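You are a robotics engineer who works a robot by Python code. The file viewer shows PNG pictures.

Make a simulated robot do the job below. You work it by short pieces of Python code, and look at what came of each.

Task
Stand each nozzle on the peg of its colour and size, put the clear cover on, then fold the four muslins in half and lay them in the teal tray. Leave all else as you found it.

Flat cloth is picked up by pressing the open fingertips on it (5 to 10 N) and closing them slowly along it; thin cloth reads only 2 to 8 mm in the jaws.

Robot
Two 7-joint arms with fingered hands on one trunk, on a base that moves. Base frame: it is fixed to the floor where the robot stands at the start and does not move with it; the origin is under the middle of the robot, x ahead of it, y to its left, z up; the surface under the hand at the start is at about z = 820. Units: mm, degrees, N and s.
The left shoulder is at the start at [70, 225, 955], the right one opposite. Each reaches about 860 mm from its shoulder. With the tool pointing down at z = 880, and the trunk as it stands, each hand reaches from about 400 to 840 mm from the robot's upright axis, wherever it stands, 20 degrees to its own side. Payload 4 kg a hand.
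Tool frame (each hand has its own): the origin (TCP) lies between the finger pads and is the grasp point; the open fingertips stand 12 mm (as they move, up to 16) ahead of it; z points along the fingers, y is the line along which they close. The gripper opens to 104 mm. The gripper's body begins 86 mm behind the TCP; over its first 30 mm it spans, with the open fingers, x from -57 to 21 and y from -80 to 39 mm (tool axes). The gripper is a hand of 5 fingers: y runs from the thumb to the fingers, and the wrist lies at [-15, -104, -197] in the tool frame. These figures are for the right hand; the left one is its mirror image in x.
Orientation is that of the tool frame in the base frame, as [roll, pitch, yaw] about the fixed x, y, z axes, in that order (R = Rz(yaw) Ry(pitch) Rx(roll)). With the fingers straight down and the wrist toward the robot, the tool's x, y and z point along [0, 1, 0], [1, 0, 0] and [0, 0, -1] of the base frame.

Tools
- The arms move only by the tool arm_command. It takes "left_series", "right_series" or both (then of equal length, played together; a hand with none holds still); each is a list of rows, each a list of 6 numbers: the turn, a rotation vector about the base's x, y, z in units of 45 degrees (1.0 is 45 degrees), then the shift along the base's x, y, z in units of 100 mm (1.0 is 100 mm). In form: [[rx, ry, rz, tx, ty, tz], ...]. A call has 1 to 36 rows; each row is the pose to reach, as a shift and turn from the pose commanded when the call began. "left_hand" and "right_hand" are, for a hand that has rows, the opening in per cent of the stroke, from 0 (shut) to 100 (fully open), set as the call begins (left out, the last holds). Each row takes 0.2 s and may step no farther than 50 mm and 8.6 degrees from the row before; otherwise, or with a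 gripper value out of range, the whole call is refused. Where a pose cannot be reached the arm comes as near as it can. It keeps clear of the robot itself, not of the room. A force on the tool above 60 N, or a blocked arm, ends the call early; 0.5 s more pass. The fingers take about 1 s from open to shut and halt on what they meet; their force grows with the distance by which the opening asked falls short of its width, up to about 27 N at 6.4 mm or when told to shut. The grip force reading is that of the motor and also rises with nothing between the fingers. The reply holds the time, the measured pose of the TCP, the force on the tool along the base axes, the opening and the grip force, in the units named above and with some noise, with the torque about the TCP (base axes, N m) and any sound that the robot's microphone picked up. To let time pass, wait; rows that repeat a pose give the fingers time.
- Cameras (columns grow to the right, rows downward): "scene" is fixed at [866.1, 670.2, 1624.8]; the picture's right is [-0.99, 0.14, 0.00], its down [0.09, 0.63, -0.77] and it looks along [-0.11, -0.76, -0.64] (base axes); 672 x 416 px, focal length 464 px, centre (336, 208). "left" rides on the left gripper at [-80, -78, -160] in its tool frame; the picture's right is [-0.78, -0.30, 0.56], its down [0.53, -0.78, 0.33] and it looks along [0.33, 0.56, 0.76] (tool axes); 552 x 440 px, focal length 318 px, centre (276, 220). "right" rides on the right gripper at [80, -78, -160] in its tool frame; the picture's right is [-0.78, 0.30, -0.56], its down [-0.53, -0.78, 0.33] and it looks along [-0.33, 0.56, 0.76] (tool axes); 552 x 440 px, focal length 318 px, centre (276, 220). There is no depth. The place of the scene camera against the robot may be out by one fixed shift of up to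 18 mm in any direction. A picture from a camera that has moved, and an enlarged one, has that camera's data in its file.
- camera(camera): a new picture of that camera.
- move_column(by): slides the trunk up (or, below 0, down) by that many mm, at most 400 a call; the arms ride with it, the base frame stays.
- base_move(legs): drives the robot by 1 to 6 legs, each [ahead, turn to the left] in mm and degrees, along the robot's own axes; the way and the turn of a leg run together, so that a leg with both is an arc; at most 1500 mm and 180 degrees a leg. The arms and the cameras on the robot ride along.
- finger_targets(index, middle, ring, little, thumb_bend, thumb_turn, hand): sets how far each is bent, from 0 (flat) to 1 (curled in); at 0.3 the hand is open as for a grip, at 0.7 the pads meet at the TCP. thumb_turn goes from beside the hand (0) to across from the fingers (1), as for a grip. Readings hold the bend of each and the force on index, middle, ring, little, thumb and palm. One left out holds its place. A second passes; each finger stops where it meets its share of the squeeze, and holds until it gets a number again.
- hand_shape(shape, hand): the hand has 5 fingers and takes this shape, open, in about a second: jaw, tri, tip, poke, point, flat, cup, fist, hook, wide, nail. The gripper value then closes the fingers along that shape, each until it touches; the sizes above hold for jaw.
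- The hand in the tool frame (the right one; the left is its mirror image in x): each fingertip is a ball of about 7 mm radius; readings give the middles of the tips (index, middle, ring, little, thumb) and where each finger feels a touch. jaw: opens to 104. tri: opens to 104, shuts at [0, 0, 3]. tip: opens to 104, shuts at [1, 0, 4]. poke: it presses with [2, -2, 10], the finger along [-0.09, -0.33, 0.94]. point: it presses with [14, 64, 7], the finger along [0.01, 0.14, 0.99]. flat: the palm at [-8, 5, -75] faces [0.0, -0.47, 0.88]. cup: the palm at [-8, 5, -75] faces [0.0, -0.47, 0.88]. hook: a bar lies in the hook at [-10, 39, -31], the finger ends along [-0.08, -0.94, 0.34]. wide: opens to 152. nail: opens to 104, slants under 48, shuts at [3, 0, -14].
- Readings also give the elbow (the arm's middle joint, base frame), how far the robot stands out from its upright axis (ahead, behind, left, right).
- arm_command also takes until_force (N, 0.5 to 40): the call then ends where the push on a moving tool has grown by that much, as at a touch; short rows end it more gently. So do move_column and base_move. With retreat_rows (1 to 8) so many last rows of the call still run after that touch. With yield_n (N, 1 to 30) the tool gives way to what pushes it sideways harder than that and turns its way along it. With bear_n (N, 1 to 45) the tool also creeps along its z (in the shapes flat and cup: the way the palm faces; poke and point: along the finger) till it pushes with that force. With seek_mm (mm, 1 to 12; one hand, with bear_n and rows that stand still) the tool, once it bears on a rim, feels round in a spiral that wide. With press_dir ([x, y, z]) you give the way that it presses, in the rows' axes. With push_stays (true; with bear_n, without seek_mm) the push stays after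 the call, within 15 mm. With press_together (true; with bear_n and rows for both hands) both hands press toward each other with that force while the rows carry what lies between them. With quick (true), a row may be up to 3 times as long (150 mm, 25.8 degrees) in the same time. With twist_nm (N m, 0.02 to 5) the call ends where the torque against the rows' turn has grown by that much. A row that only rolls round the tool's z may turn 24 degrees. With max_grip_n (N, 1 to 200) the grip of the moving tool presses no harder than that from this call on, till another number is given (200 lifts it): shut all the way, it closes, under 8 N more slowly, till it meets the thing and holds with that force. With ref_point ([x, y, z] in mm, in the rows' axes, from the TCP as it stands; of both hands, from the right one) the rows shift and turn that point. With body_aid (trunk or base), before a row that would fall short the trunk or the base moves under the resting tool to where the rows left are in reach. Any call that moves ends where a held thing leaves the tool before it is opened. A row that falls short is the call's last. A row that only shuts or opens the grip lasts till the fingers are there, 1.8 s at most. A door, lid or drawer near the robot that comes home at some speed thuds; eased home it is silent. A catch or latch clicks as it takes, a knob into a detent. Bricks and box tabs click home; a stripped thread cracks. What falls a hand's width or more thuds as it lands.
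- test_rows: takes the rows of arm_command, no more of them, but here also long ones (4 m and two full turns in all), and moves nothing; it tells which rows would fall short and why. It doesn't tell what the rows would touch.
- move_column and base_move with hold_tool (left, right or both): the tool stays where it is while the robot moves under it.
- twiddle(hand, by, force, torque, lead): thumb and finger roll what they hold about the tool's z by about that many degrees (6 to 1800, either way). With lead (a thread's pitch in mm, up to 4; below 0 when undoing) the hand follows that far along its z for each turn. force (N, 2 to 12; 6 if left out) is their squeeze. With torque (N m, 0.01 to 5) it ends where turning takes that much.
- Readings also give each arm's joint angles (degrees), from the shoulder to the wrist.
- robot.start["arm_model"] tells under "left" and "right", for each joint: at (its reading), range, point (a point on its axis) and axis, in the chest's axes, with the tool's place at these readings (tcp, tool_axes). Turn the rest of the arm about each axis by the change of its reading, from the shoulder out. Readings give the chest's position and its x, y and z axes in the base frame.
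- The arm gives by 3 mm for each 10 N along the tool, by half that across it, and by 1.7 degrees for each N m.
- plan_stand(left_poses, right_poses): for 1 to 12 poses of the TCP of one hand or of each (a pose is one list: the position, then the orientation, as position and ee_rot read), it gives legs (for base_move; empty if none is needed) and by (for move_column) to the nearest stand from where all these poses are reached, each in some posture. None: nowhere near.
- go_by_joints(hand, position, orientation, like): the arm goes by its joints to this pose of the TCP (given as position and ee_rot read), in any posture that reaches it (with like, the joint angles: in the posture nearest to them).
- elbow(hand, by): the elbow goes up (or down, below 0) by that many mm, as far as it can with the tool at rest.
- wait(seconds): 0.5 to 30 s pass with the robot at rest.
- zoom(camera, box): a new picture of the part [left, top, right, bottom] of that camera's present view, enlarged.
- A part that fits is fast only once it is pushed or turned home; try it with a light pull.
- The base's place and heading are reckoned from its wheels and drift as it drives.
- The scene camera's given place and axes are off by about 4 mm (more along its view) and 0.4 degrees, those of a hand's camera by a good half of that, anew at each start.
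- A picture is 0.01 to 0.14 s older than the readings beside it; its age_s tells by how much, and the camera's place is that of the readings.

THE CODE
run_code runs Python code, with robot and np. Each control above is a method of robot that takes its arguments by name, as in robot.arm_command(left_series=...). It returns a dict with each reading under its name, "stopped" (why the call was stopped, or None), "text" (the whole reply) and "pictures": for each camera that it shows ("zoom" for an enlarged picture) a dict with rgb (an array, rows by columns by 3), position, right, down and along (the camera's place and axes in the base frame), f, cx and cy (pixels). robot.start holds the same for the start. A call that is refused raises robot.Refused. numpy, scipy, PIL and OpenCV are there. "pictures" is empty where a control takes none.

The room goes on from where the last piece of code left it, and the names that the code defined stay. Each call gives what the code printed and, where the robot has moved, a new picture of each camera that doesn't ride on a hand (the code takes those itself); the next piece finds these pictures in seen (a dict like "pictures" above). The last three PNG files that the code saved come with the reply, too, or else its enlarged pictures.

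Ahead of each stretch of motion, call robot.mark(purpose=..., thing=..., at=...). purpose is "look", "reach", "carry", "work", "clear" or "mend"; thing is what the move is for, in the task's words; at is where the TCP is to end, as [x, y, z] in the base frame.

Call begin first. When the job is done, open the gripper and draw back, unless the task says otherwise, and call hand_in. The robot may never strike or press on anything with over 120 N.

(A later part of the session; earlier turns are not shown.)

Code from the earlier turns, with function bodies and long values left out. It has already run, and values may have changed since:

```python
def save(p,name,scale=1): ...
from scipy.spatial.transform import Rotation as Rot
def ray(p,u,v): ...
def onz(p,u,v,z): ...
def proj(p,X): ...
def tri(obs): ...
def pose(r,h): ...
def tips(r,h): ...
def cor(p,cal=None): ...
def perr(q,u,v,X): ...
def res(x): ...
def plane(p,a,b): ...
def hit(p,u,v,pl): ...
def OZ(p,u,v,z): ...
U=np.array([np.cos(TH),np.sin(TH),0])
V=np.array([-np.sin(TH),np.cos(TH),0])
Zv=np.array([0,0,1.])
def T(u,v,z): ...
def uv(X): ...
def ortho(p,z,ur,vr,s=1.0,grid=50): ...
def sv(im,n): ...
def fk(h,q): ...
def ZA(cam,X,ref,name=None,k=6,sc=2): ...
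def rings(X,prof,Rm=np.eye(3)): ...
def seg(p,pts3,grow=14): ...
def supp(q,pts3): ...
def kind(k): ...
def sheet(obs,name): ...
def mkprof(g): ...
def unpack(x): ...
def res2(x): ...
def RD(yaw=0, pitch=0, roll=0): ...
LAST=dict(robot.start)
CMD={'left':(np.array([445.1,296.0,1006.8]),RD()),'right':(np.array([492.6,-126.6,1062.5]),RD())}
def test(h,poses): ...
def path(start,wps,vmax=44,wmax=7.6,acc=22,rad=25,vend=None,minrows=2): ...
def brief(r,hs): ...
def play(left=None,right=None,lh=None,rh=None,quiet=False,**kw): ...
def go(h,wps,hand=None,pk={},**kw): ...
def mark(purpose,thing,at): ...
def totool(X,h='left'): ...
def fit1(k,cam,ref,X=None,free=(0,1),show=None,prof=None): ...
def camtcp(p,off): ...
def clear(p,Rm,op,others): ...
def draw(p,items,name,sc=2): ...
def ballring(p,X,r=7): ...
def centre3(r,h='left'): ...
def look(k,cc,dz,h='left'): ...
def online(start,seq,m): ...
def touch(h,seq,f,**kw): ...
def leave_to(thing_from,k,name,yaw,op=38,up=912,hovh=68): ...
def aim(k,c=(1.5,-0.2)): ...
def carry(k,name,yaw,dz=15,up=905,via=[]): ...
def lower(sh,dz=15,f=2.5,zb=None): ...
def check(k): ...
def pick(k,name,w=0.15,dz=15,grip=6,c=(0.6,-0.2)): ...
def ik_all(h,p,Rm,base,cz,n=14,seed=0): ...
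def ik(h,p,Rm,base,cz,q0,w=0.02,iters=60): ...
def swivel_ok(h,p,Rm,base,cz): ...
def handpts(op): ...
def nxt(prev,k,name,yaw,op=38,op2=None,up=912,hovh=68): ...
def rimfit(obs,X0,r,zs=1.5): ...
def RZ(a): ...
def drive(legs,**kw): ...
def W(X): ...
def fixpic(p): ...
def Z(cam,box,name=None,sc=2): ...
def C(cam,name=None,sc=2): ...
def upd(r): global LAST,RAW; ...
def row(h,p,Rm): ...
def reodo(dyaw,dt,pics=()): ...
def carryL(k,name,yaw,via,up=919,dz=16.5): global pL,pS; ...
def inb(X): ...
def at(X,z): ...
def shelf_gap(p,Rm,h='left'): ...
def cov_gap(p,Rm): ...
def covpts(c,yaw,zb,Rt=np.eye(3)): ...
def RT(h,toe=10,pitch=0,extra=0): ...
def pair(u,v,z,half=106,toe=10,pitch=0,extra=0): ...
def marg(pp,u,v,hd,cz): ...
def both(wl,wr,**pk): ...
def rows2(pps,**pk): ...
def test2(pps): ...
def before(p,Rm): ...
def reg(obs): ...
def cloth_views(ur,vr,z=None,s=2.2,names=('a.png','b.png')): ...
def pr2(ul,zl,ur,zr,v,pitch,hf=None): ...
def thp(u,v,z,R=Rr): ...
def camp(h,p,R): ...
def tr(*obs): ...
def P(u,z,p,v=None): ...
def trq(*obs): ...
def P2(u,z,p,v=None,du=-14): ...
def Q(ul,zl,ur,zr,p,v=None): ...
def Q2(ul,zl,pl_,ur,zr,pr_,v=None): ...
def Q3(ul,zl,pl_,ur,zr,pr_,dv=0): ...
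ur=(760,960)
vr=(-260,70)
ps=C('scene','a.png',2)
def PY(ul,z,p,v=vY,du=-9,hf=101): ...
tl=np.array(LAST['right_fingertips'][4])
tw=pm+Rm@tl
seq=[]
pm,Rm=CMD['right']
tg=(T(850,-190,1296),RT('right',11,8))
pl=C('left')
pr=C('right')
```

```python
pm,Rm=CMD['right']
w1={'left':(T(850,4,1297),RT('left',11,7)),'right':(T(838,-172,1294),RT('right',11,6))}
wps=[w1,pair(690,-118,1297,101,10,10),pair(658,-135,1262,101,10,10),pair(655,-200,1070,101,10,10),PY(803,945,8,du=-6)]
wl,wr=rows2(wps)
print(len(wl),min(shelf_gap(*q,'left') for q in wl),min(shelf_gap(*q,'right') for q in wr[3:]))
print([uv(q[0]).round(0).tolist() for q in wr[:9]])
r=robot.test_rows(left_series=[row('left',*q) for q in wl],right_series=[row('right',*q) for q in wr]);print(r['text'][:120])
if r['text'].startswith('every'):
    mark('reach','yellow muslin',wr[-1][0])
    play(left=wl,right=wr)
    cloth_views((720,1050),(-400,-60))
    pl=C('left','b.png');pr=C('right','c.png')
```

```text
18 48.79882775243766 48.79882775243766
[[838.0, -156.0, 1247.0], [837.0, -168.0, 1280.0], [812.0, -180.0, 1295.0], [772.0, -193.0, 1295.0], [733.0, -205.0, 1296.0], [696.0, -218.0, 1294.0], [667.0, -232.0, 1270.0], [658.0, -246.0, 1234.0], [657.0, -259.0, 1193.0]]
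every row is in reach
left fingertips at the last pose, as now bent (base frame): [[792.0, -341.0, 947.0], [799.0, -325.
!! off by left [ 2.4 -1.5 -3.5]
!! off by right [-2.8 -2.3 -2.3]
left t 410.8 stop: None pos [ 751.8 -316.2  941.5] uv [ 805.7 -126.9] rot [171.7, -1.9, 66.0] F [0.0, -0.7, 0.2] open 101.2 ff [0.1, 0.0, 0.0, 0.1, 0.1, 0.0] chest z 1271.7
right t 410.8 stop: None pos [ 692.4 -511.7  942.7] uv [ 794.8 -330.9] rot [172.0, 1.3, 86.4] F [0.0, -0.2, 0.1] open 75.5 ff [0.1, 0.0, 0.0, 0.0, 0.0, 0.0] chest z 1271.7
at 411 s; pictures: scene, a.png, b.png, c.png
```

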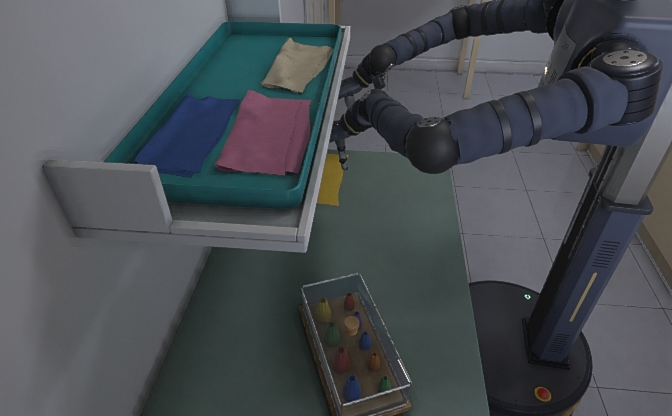

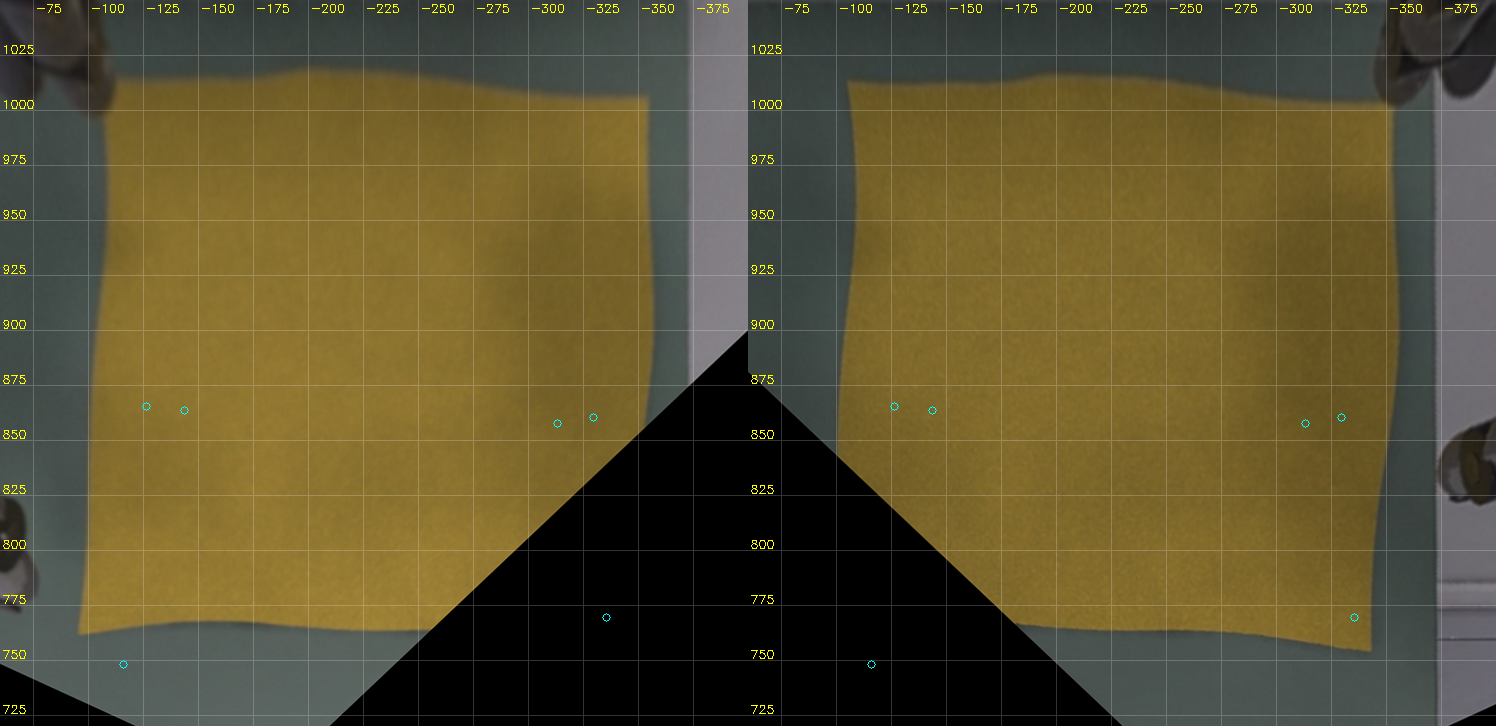

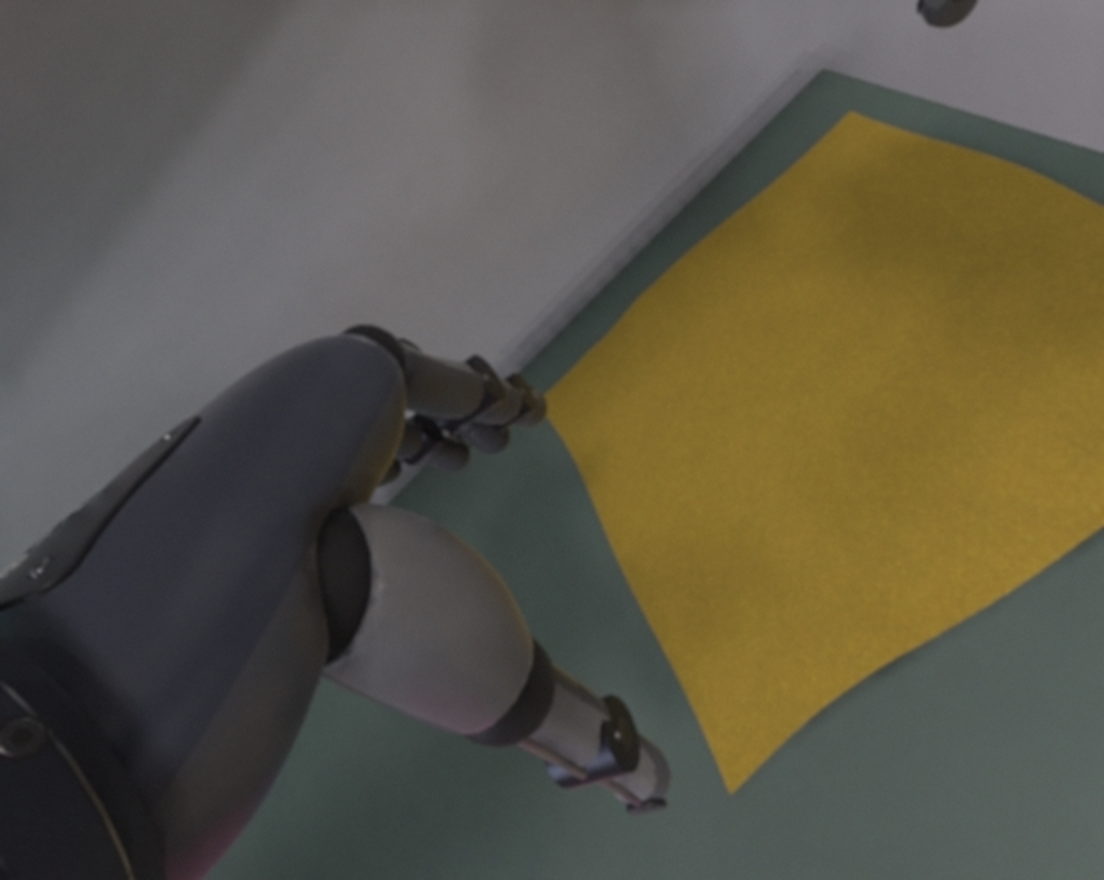

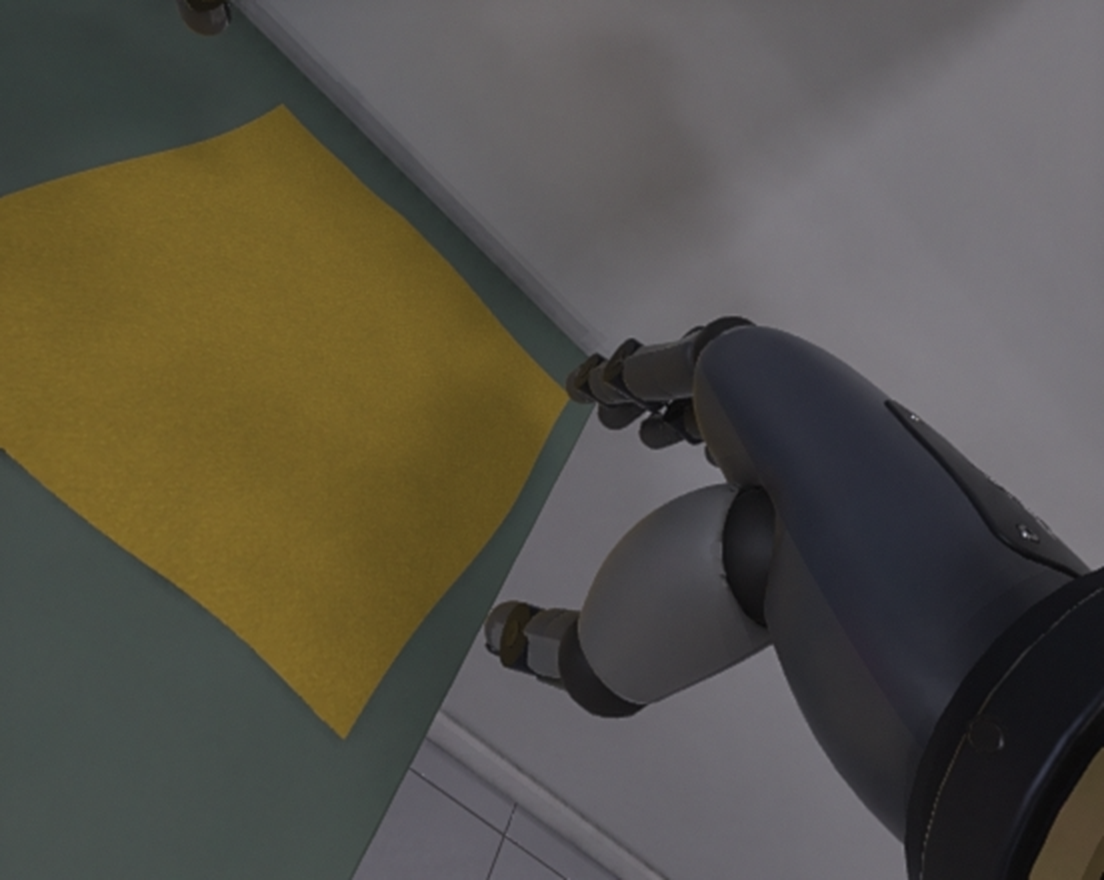

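```python
def PYx(ul,z,p,v=-227.5,du=-9,hf=101,ex=-2.3):
    return {'left':(T(ul,v+hf,z),RT('left',10,p,ex)),'right':(T(ul+du,v-hf,z),RT('right',10,p,ex))}
wps=[PYx(886,890,0),PYx(898.5,858,0),PYx(898.5,835,0)]
wl,wr=rows2(wps,vmax=36,acc=18,rad=20,vend=5)
print(len(wl),min(shelf_gap(*q,'left') for q in wl),min(shelf_gap(*q,'right') for q in wr))
mark('reach','yellow muslin',wr[-1][0])
play(left=wl,right=wr,lh=100,rh=100)
for h in ('left','right'): print(uv(tips(LAST,h)).round(1).tolist(),LAST[h+'_bend'])
cloth_views((720,1050),(-400,-60))
```

```text
7 32.06273996562213 36.10833997505371
!! off by left [ 2.6 -1.3 -3.5]
!! off by right [-2.1 -0.6 -2.6]
left t 412.7 stop: None pos [ 844.6 -339.4  831.5] uv [ 901.3 -127.2] rot [179.6, -0.4, 63.9] F [0.2, 0.3, 0.0] open 101.2 ff [0.0, 0.1, 0.1, 0.0, 0.0, 0.1] chest z 1270.3
right t 412.7 stop: None pos [ 782.8 -532.6  832.4] uv [ 887.6 -329.6] rot [179.8, -0.2, 83.9] F [-0.3, -0.2, 0.2] open 96.8 ff [0.0, 0.0, 0.1, 0.0, 0.0, 0.0] chest z 1270.3
[[958.7, -146.1, 828.5], [960.9, -128.9, 828.5], [965.6, -112.2, 832.5], [965.6, -96.5, 850.9], [843.1, -114.5, 828.8]] [0.3, 0.3, 0.3, 0.3, 0.32, 0.97]
[[944.4, -315.6, 829.3], [947.9, -332.7, 828.4], [949.6, -348.6, 833.2], [949.8, -364.8, 851.1], [827.7, -337.2, 831.7]] [0.31, 0.3, 0.3, 0.32, 0.33, 0.97]
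at 413 s; pictures: scene, a.png
```

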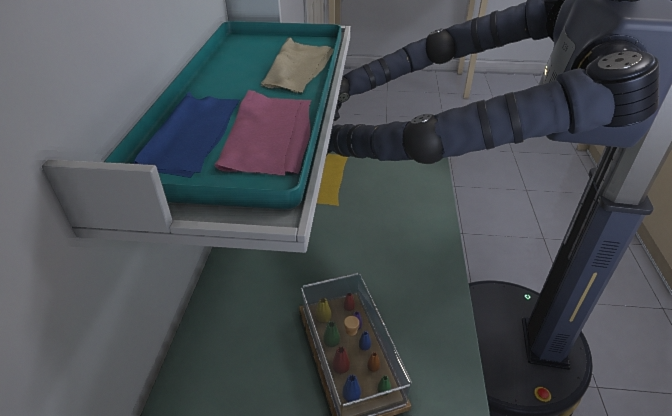

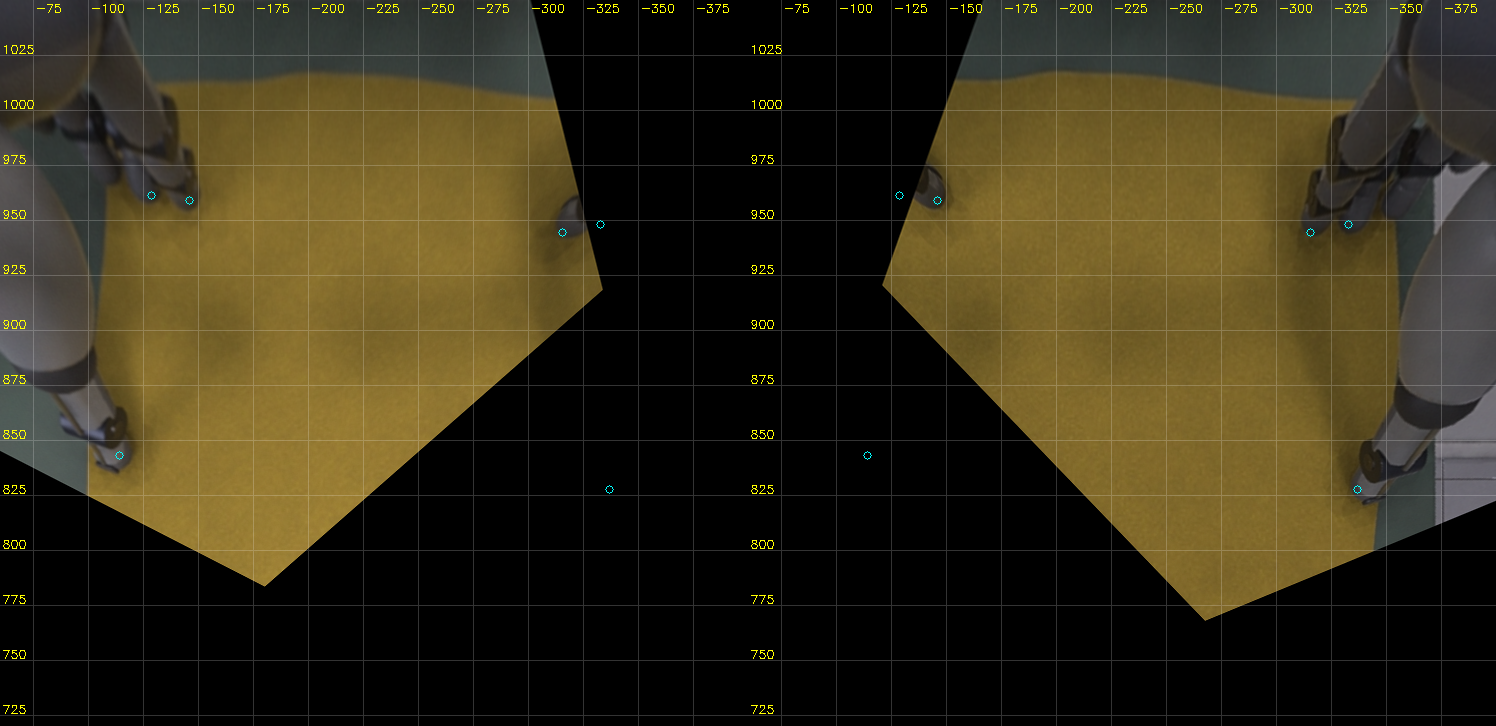

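```python
mark('work','yellow muslin',CMD['right'][0])
l0=(CMD['left'][0]-U*2.0,CMD['left'][1]);r0=(CMD['right'][0]+U*1.5,CMD['right'][1])
play(left=[l0]*6,right=[r0]*6,bear_n=7.5)
for h in ('left','right'): print(uv(tips(LAST,h)).round(1).tolist())
play(left=[CMD['left']]*14,right=[CMD['right']]*14,lh=0,rh=0,bear_n=7,max_grip_n=7.5)
for h in ('left','right'): print(uv(tips(LAST,h)).round(1).tolist())
cloth_views((720,1050),(-400,-60));pl=C('left','b.png');pr=C('right','c.png')
```

```text
left t 414.8 stop: None pos [ 842.9 -338.6  830.2] uv [ 899.5 -126.8] rot [178.9, -0.3, 63.9] F [0.0, 0.4, 6.0] open 100.6 ff [0.1, 0.0, 0.1, 0.1, 0.0, 0.1] chest z 1270.4
right t 414.8 stop: None pos [ 782.9 -533.2  831. ] uv [ 887.8 -330.1] rot [179.1, 0.0, 83.9] F [-2.2, 0.7, 7.2] open 95.7 ff [0.0, 0.0, 0.1, 0.0, 0.0, 0.1] chest z 1270.4
[[956.9, -145.7, 827.9], [960.1, -128.5, 827.5], [963.8, -111.8, 831.9], [963.5, -96.0, 850.2], [840.9, -113.3, 828.3]]
[[944.7, -316.1, 828.6], [946.8, -333.1, 829.4], [949.8, -349.1, 832.6], [949.8, -365.3, 850.6], [827.9, -337.8, 829.6]]
left t 418.1 stop: None pos [ 840.8 -338.7  832.8] uv [ 897.5 -127.4] rot [179.7, -0.3, 63.7] F [-2.7, 1.0, 5.9] open 88.7 ff [0.0, 0.1, 0.1, 0.1, 0.1, 0.0] chest z 1270.4
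right t 418.1 stop: None pos [ 783.8 -533.1  831.1] uv [ 888.7 -329.8] rot [179.8, 0.0, 84.2] F [-1.1, -0.5, 8.9] open 75.8 ff [0.3, 0.0, 0.0, 0.1, 0.0, 0.0] chest z 1270.4
[[945.0, -143.1, 828.3], [945.4, -126.7, 829.2], [948.1, -111.4, 834.1], [953.0, -95.8, 847.2], [849.9, -117.2, 828.6]]
[[922.9, -319.3, 826.5], [941.4, -333.5, 827.1], [932.8, -352.3, 831.6], [935.6, -365.7, 843.6], [843.7, -336.4, 826.9]]
at 420 s; pictures: scene, a.png, b.png, c.png
```

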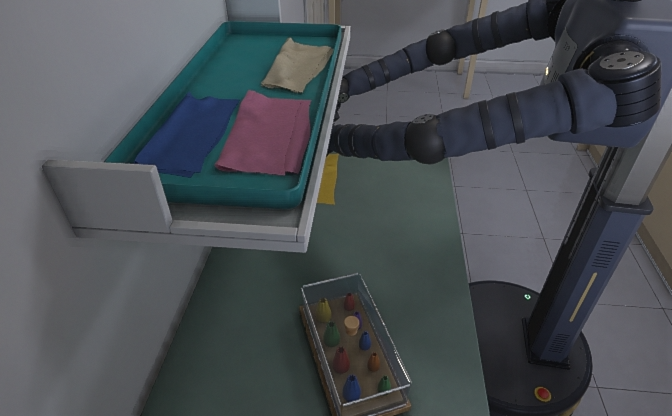

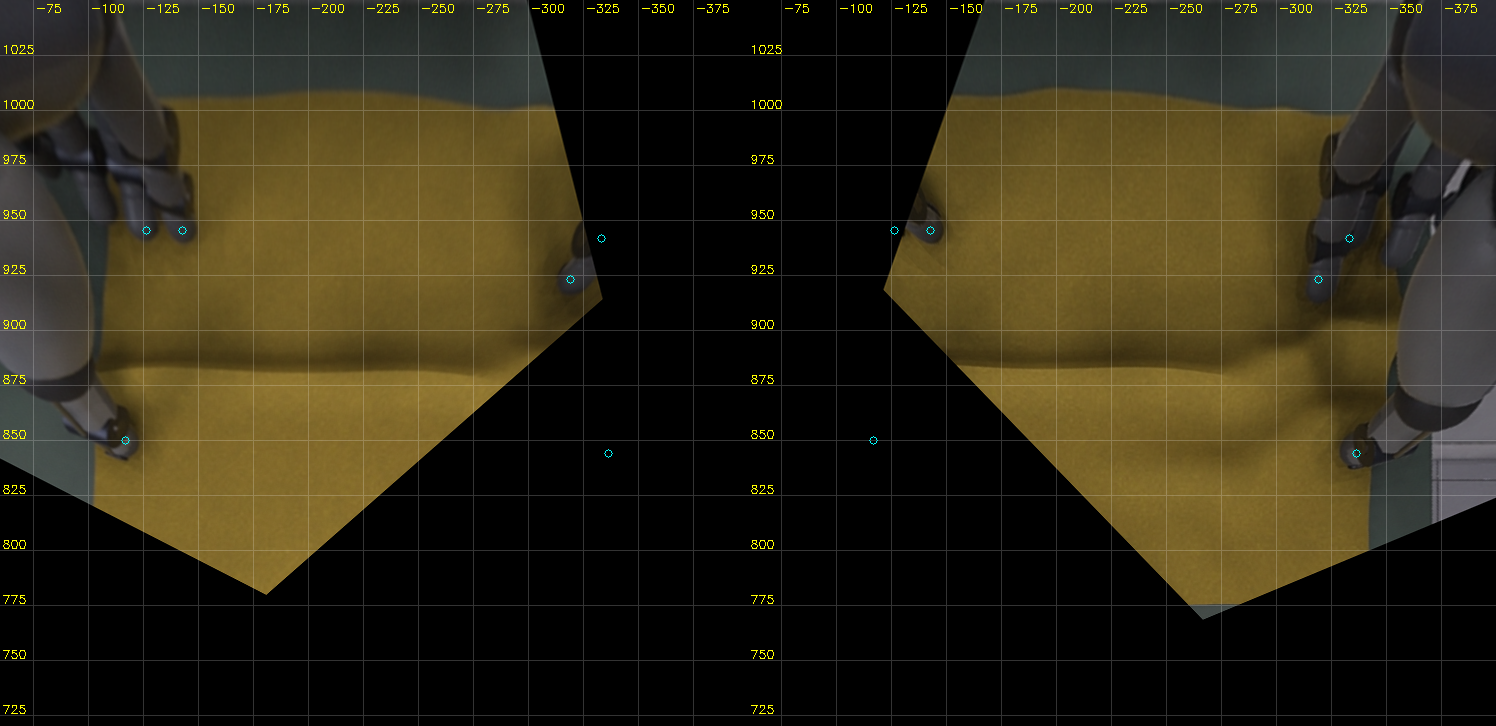

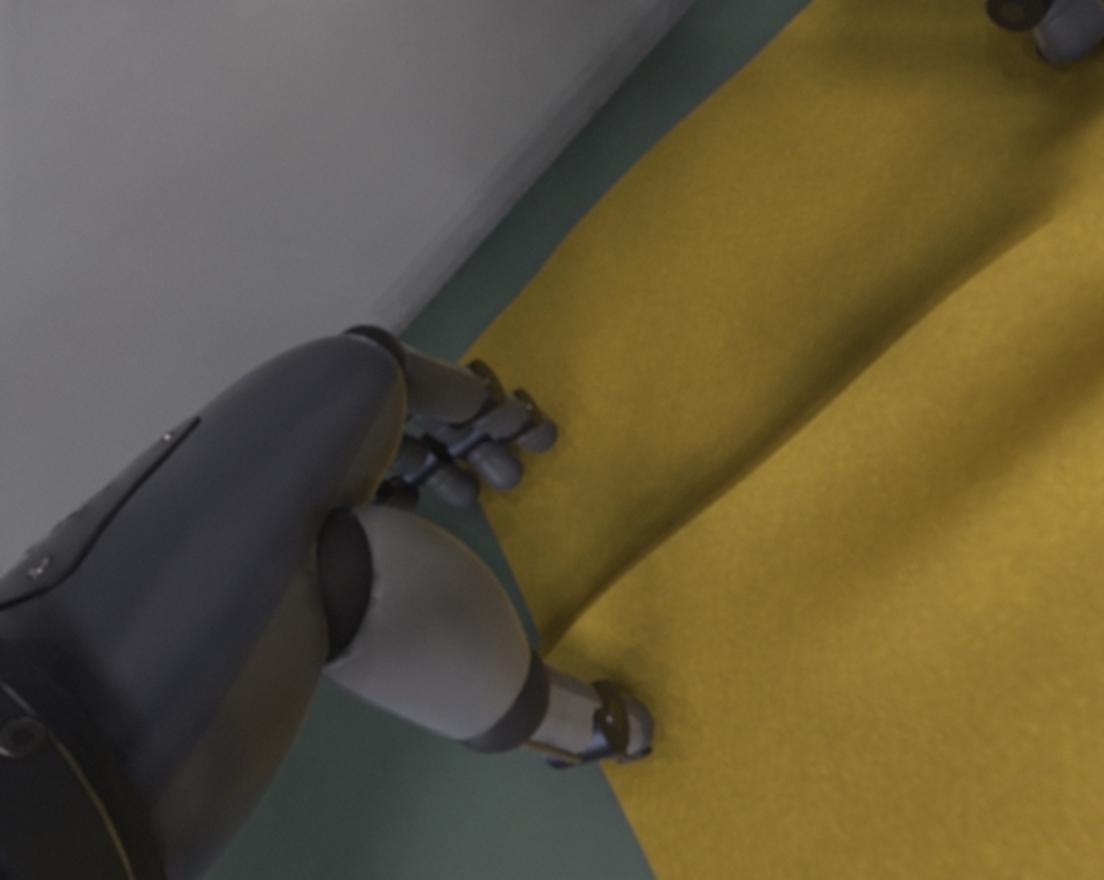

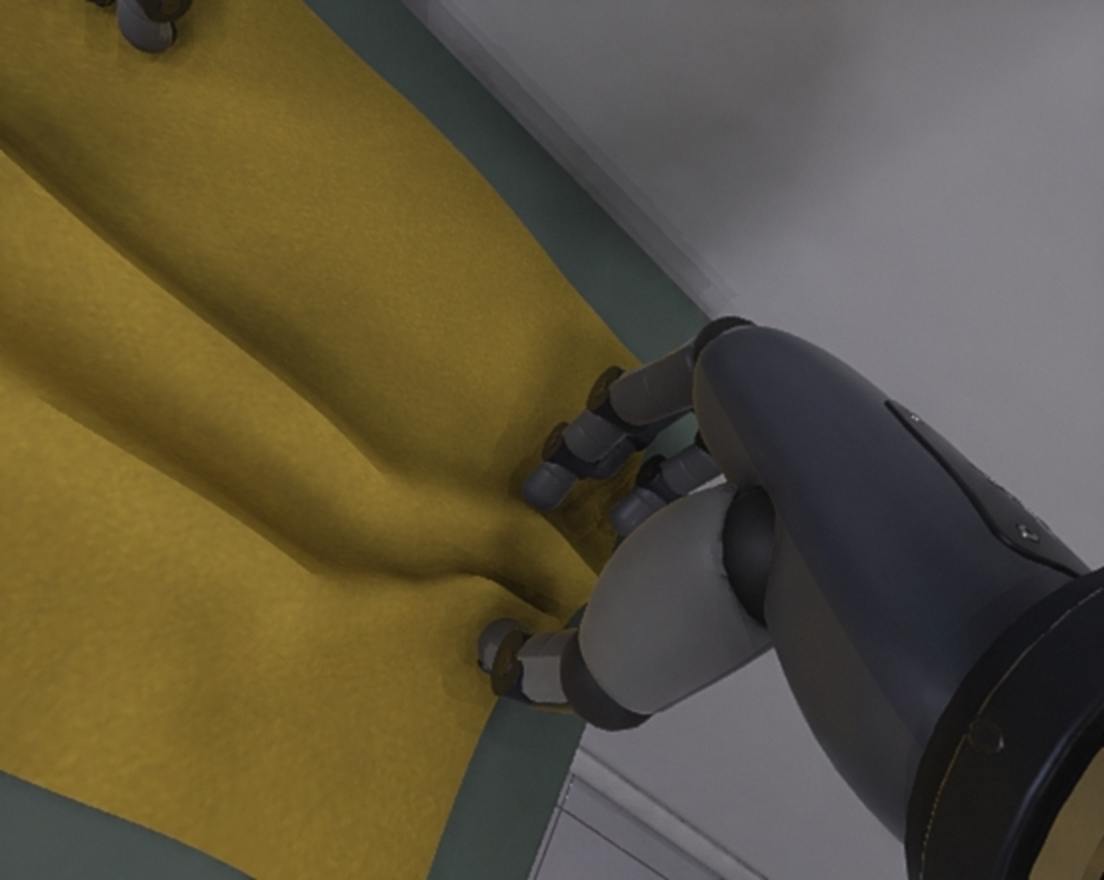

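```python
r=upd(robot.camera(camera='left'))
for h in ('left','right'): print(uv(tips(LAST,h)).round(1).tolist(),LAST[h+'_opening'],LAST[h+'_ft_force'],LAST[h+'_bend'])
print(LAST['clock'])
cloth_views((720,1050),(-400,-60));pl=C('left','b.png');pr=C('right','c.png')
```

```text
Traceback (most recent call last):
  File "code168", line 1, in <module>
    r=upd(robot.camera(camera='left'))
  File "code40", line 20, in upd
    for k in ('left_position','right_position','left_elbow','right_elbow','chest position'): r[k]=np.round(W(r[k]),1)
                                                                                                             ~^^^
KeyError: 'left_position'
at 422 s; pictures: none, as the robot has not moved
```

```python
cloth_views((720,1050),(-400,-60));pl=C('left','b.png');pr=C('right','c.png')
print(uv(pl['position']),uv(pr['position']))
```

```text
[ 803.  -189.8  990.2] [ 800. -261.  990.]
at 422 s; pictures: a.png, b.png, c.png
```

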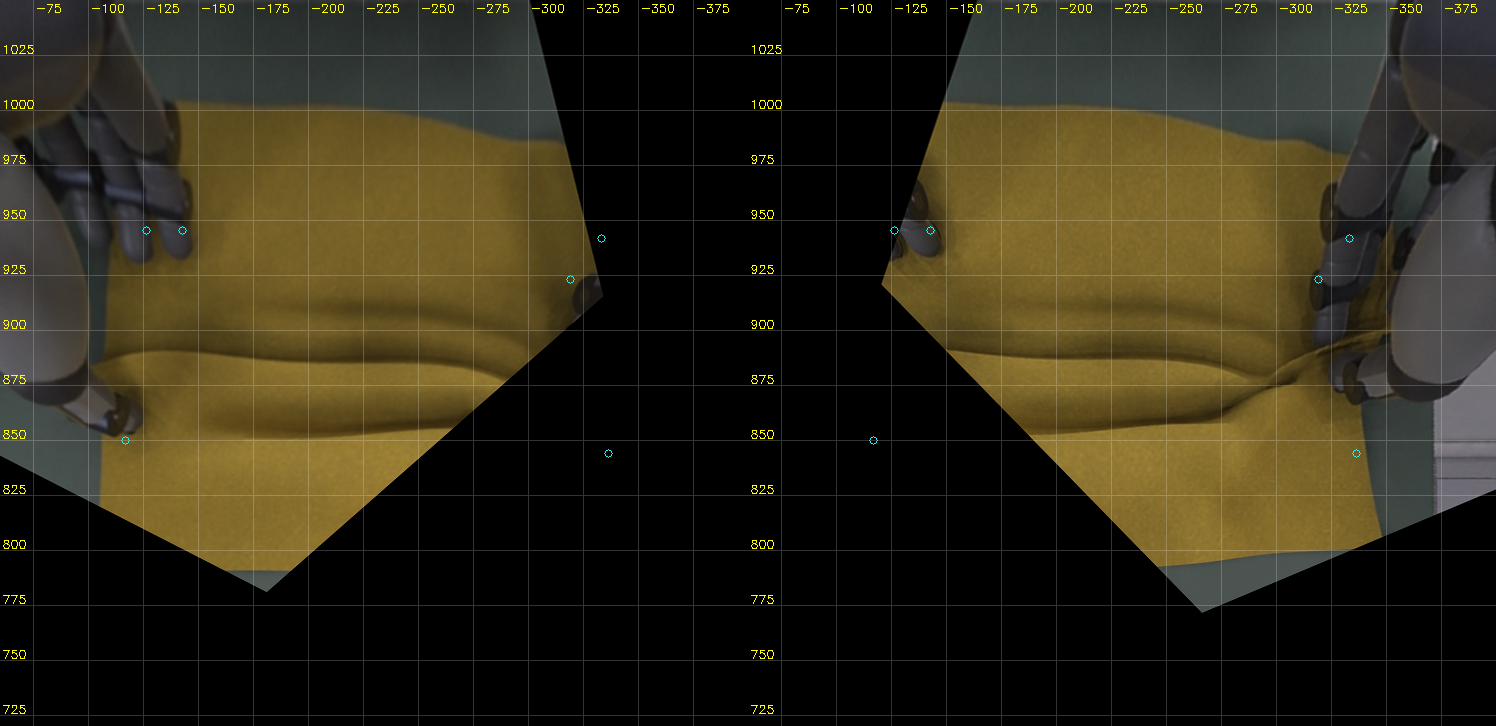

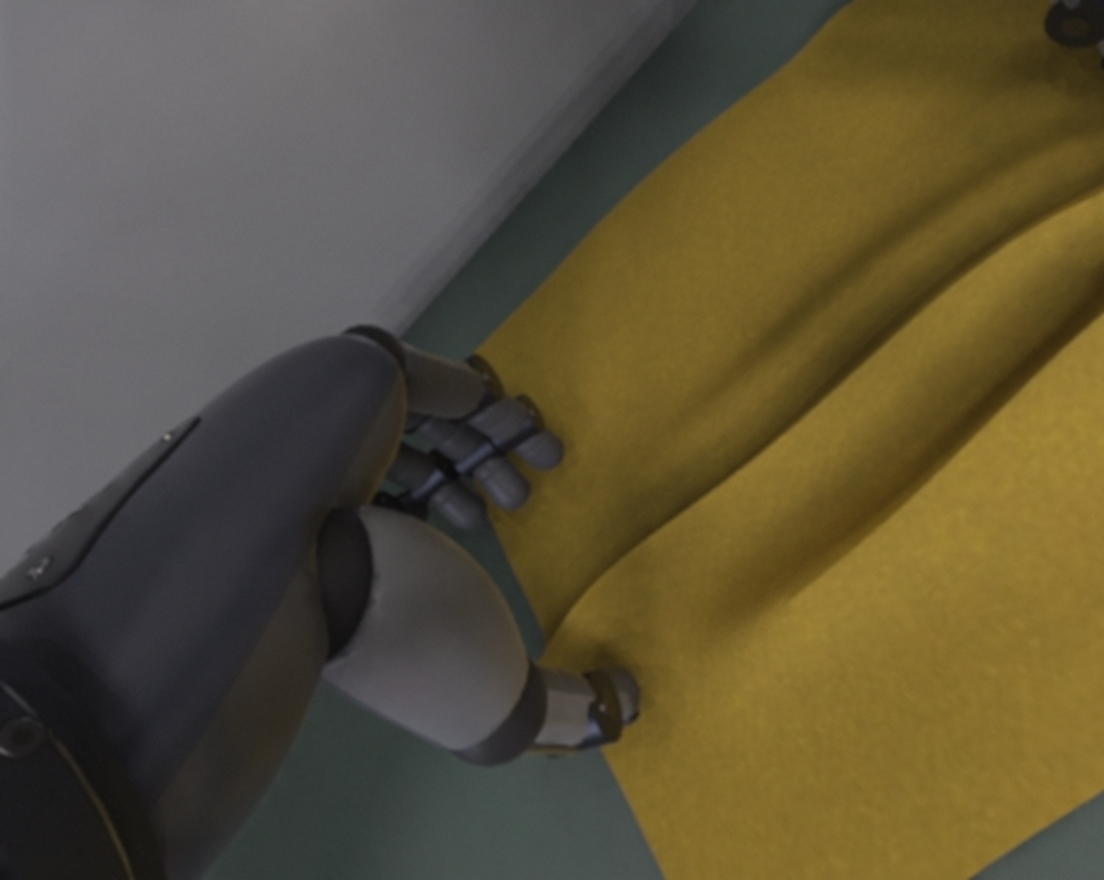

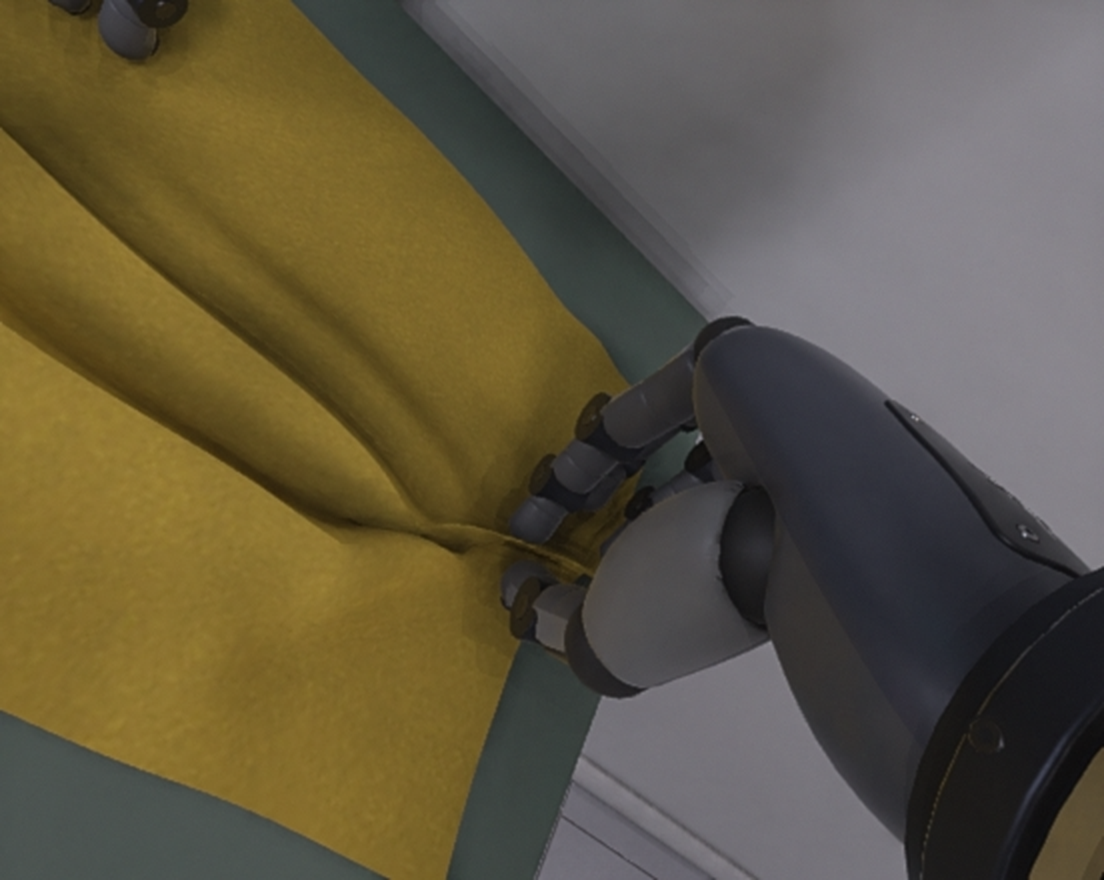

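```python
play(left=[CMD['left']]*8,right=[CMD['right']]*8,lh=0,rh=0,bear_n=4,max_grip_n=7.9)
for h in ('left','right'): print(uv(tips(LAST,h)).round(1).tolist())
import time;time.sleep(1.0)
cloth_views((720,1050),(-400,-60));pl=C('left','b.png');pr=C('right','c.png')
```

```text
left t 423.8 stop: None pos [ 841.8 -339.1  831.4] uv [ 898.5 -127.6] rot [179.1, -0.2, 63.7] F [1.3, -1.5, 3.5] open 25.2 ff [0.0, 0.0, 0.0, 0.1, 0.0, 0.0] chest z 1269.5
right t 423.8 stop: None pos [ 785.5 -532.   831.7] uv [ 890.1 -328.3] rot [179.7, -0.4, 84.2] F [3.1, 0.5, 5.6] open 12.8 ff [0.1, 0.0, 0.0, 0.0, 0.1, 0.0] chest z 1269.5
[[919.1, -138.1, 829.1], [914.6, -119.2, 828.7], [919.6, -104.5, 831.6], [946.5, -95.3, 844.5], [887.4, -125.6, 830.4]]
[[892.1, -321.7, 827.4], [910.3, -336.7, 829.5], [900.0, -354.1, 831.3], [904.7, -368.8, 842.4], [878.9, -329.9, 829.8]]
at 424 s; pictures: scene, a.png, b.png, c.png
```

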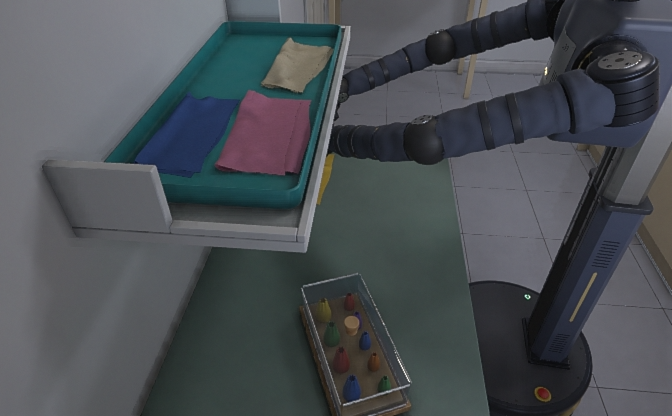

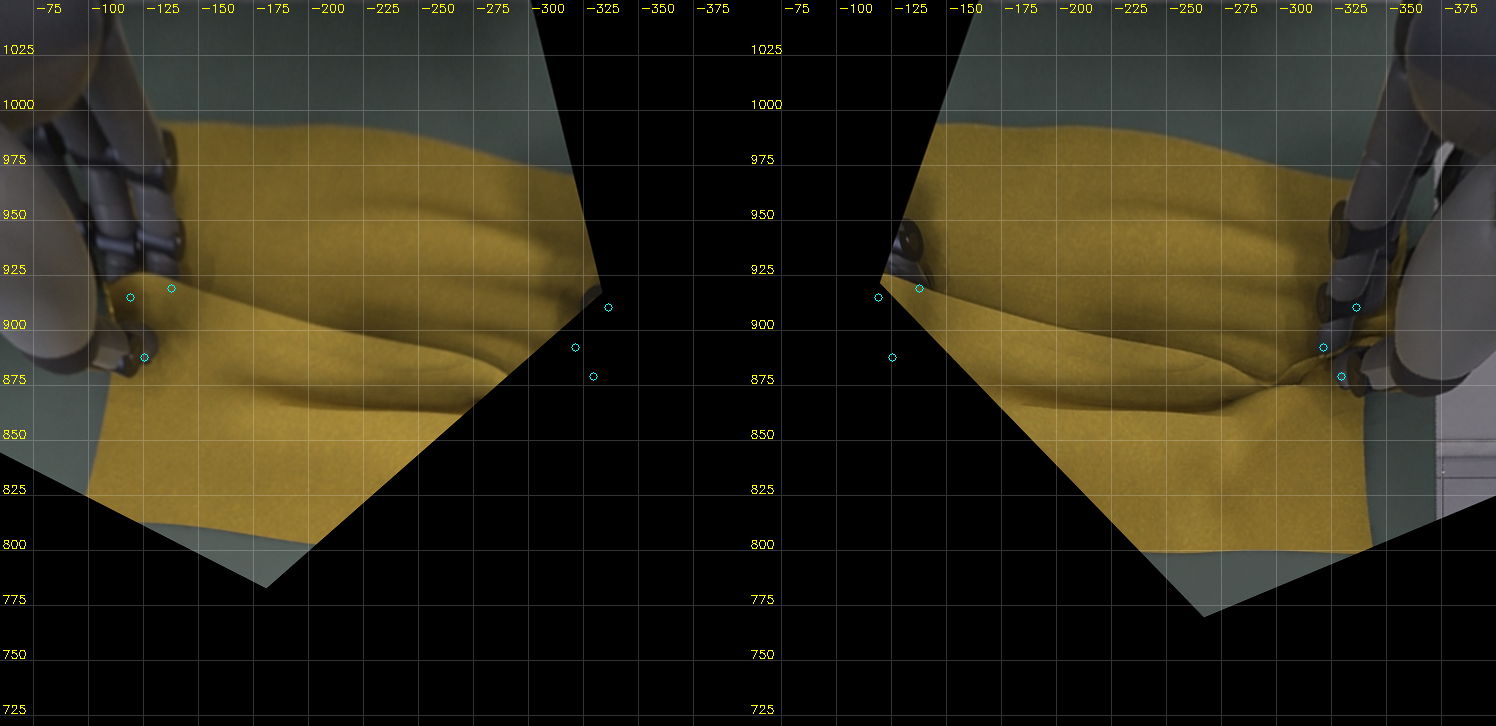

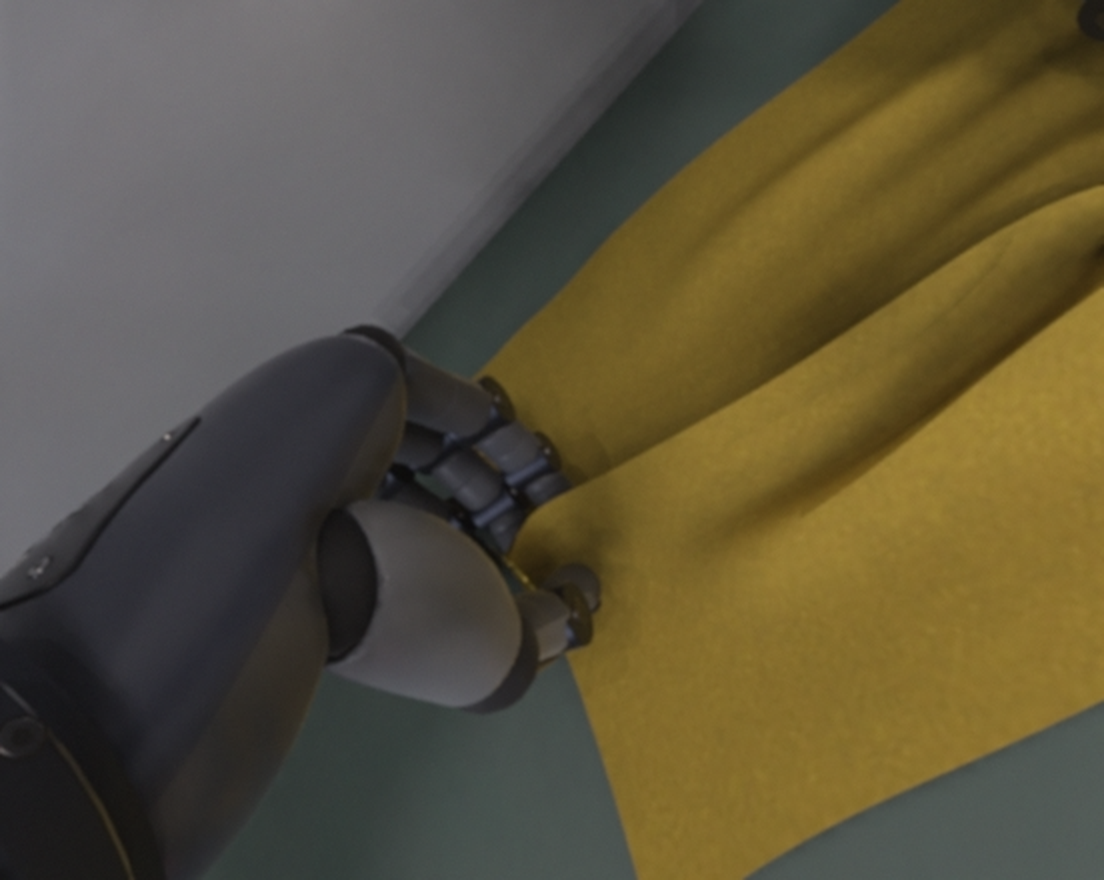

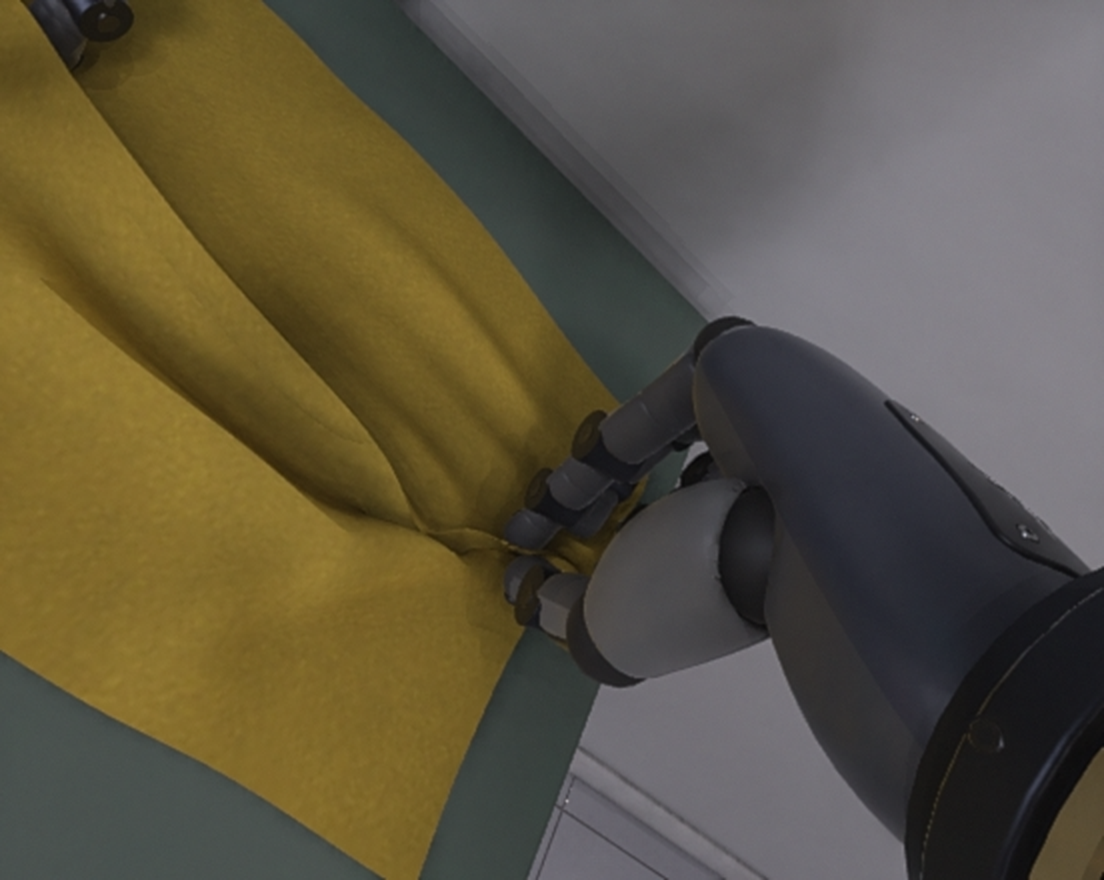

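```python
play(left=[CMD['left']]*6,right=[CMD['right']]*6,lh=0,rh=0,bear_n=2.5,max_grip_n=12)
for h in ('left','right'): print(uv(tips(LAST,h)).round(1).tolist(),LAST[h+'_grip_force'])
cloth_views((720,1050),(-400,-60));pl=C('left','b.png');pr=C('right','c.png')
```

```text
left t 426.0 stop: None pos [ 842.9 -339.5  832. ] uv [ 899.7 -127.7] rot [179.3, -0.2, 63.7] F [0.3, -1.2, 3.9] open 11.3 ff [0.0, 0.1, 0.0, 0.0, 0.0, 0.0] chest z 1269.5
right t 426.0 stop: None pos [ 783.2 -533.5  833.9] uv [ 888.2 -330.4] rot [-180.0, -0.1, 84.0] F [-0.2, -0.3, 3.6] open 2.6 ff [0.1, 0.0, 0.0, 0.0, 0.0, 0.1] chest z 1269.5
[[910.7, -135.4, 829.5], [909.1, -118.4, 828.1], [913.8, -103.2, 831.9], [948.0, -94.7, 844.2], [897.7, -127.9, 832.7]] 12.0
[[889.9, -320.6, 829.7], [903.1, -339.8, 831.0], [893.7, -356.3, 834.5], [898.1, -372.1, 845.8], [879.5, -331.8, 832.2]] 12.4
at 426 s; pictures: scene, a.png, b.png, c.png
```

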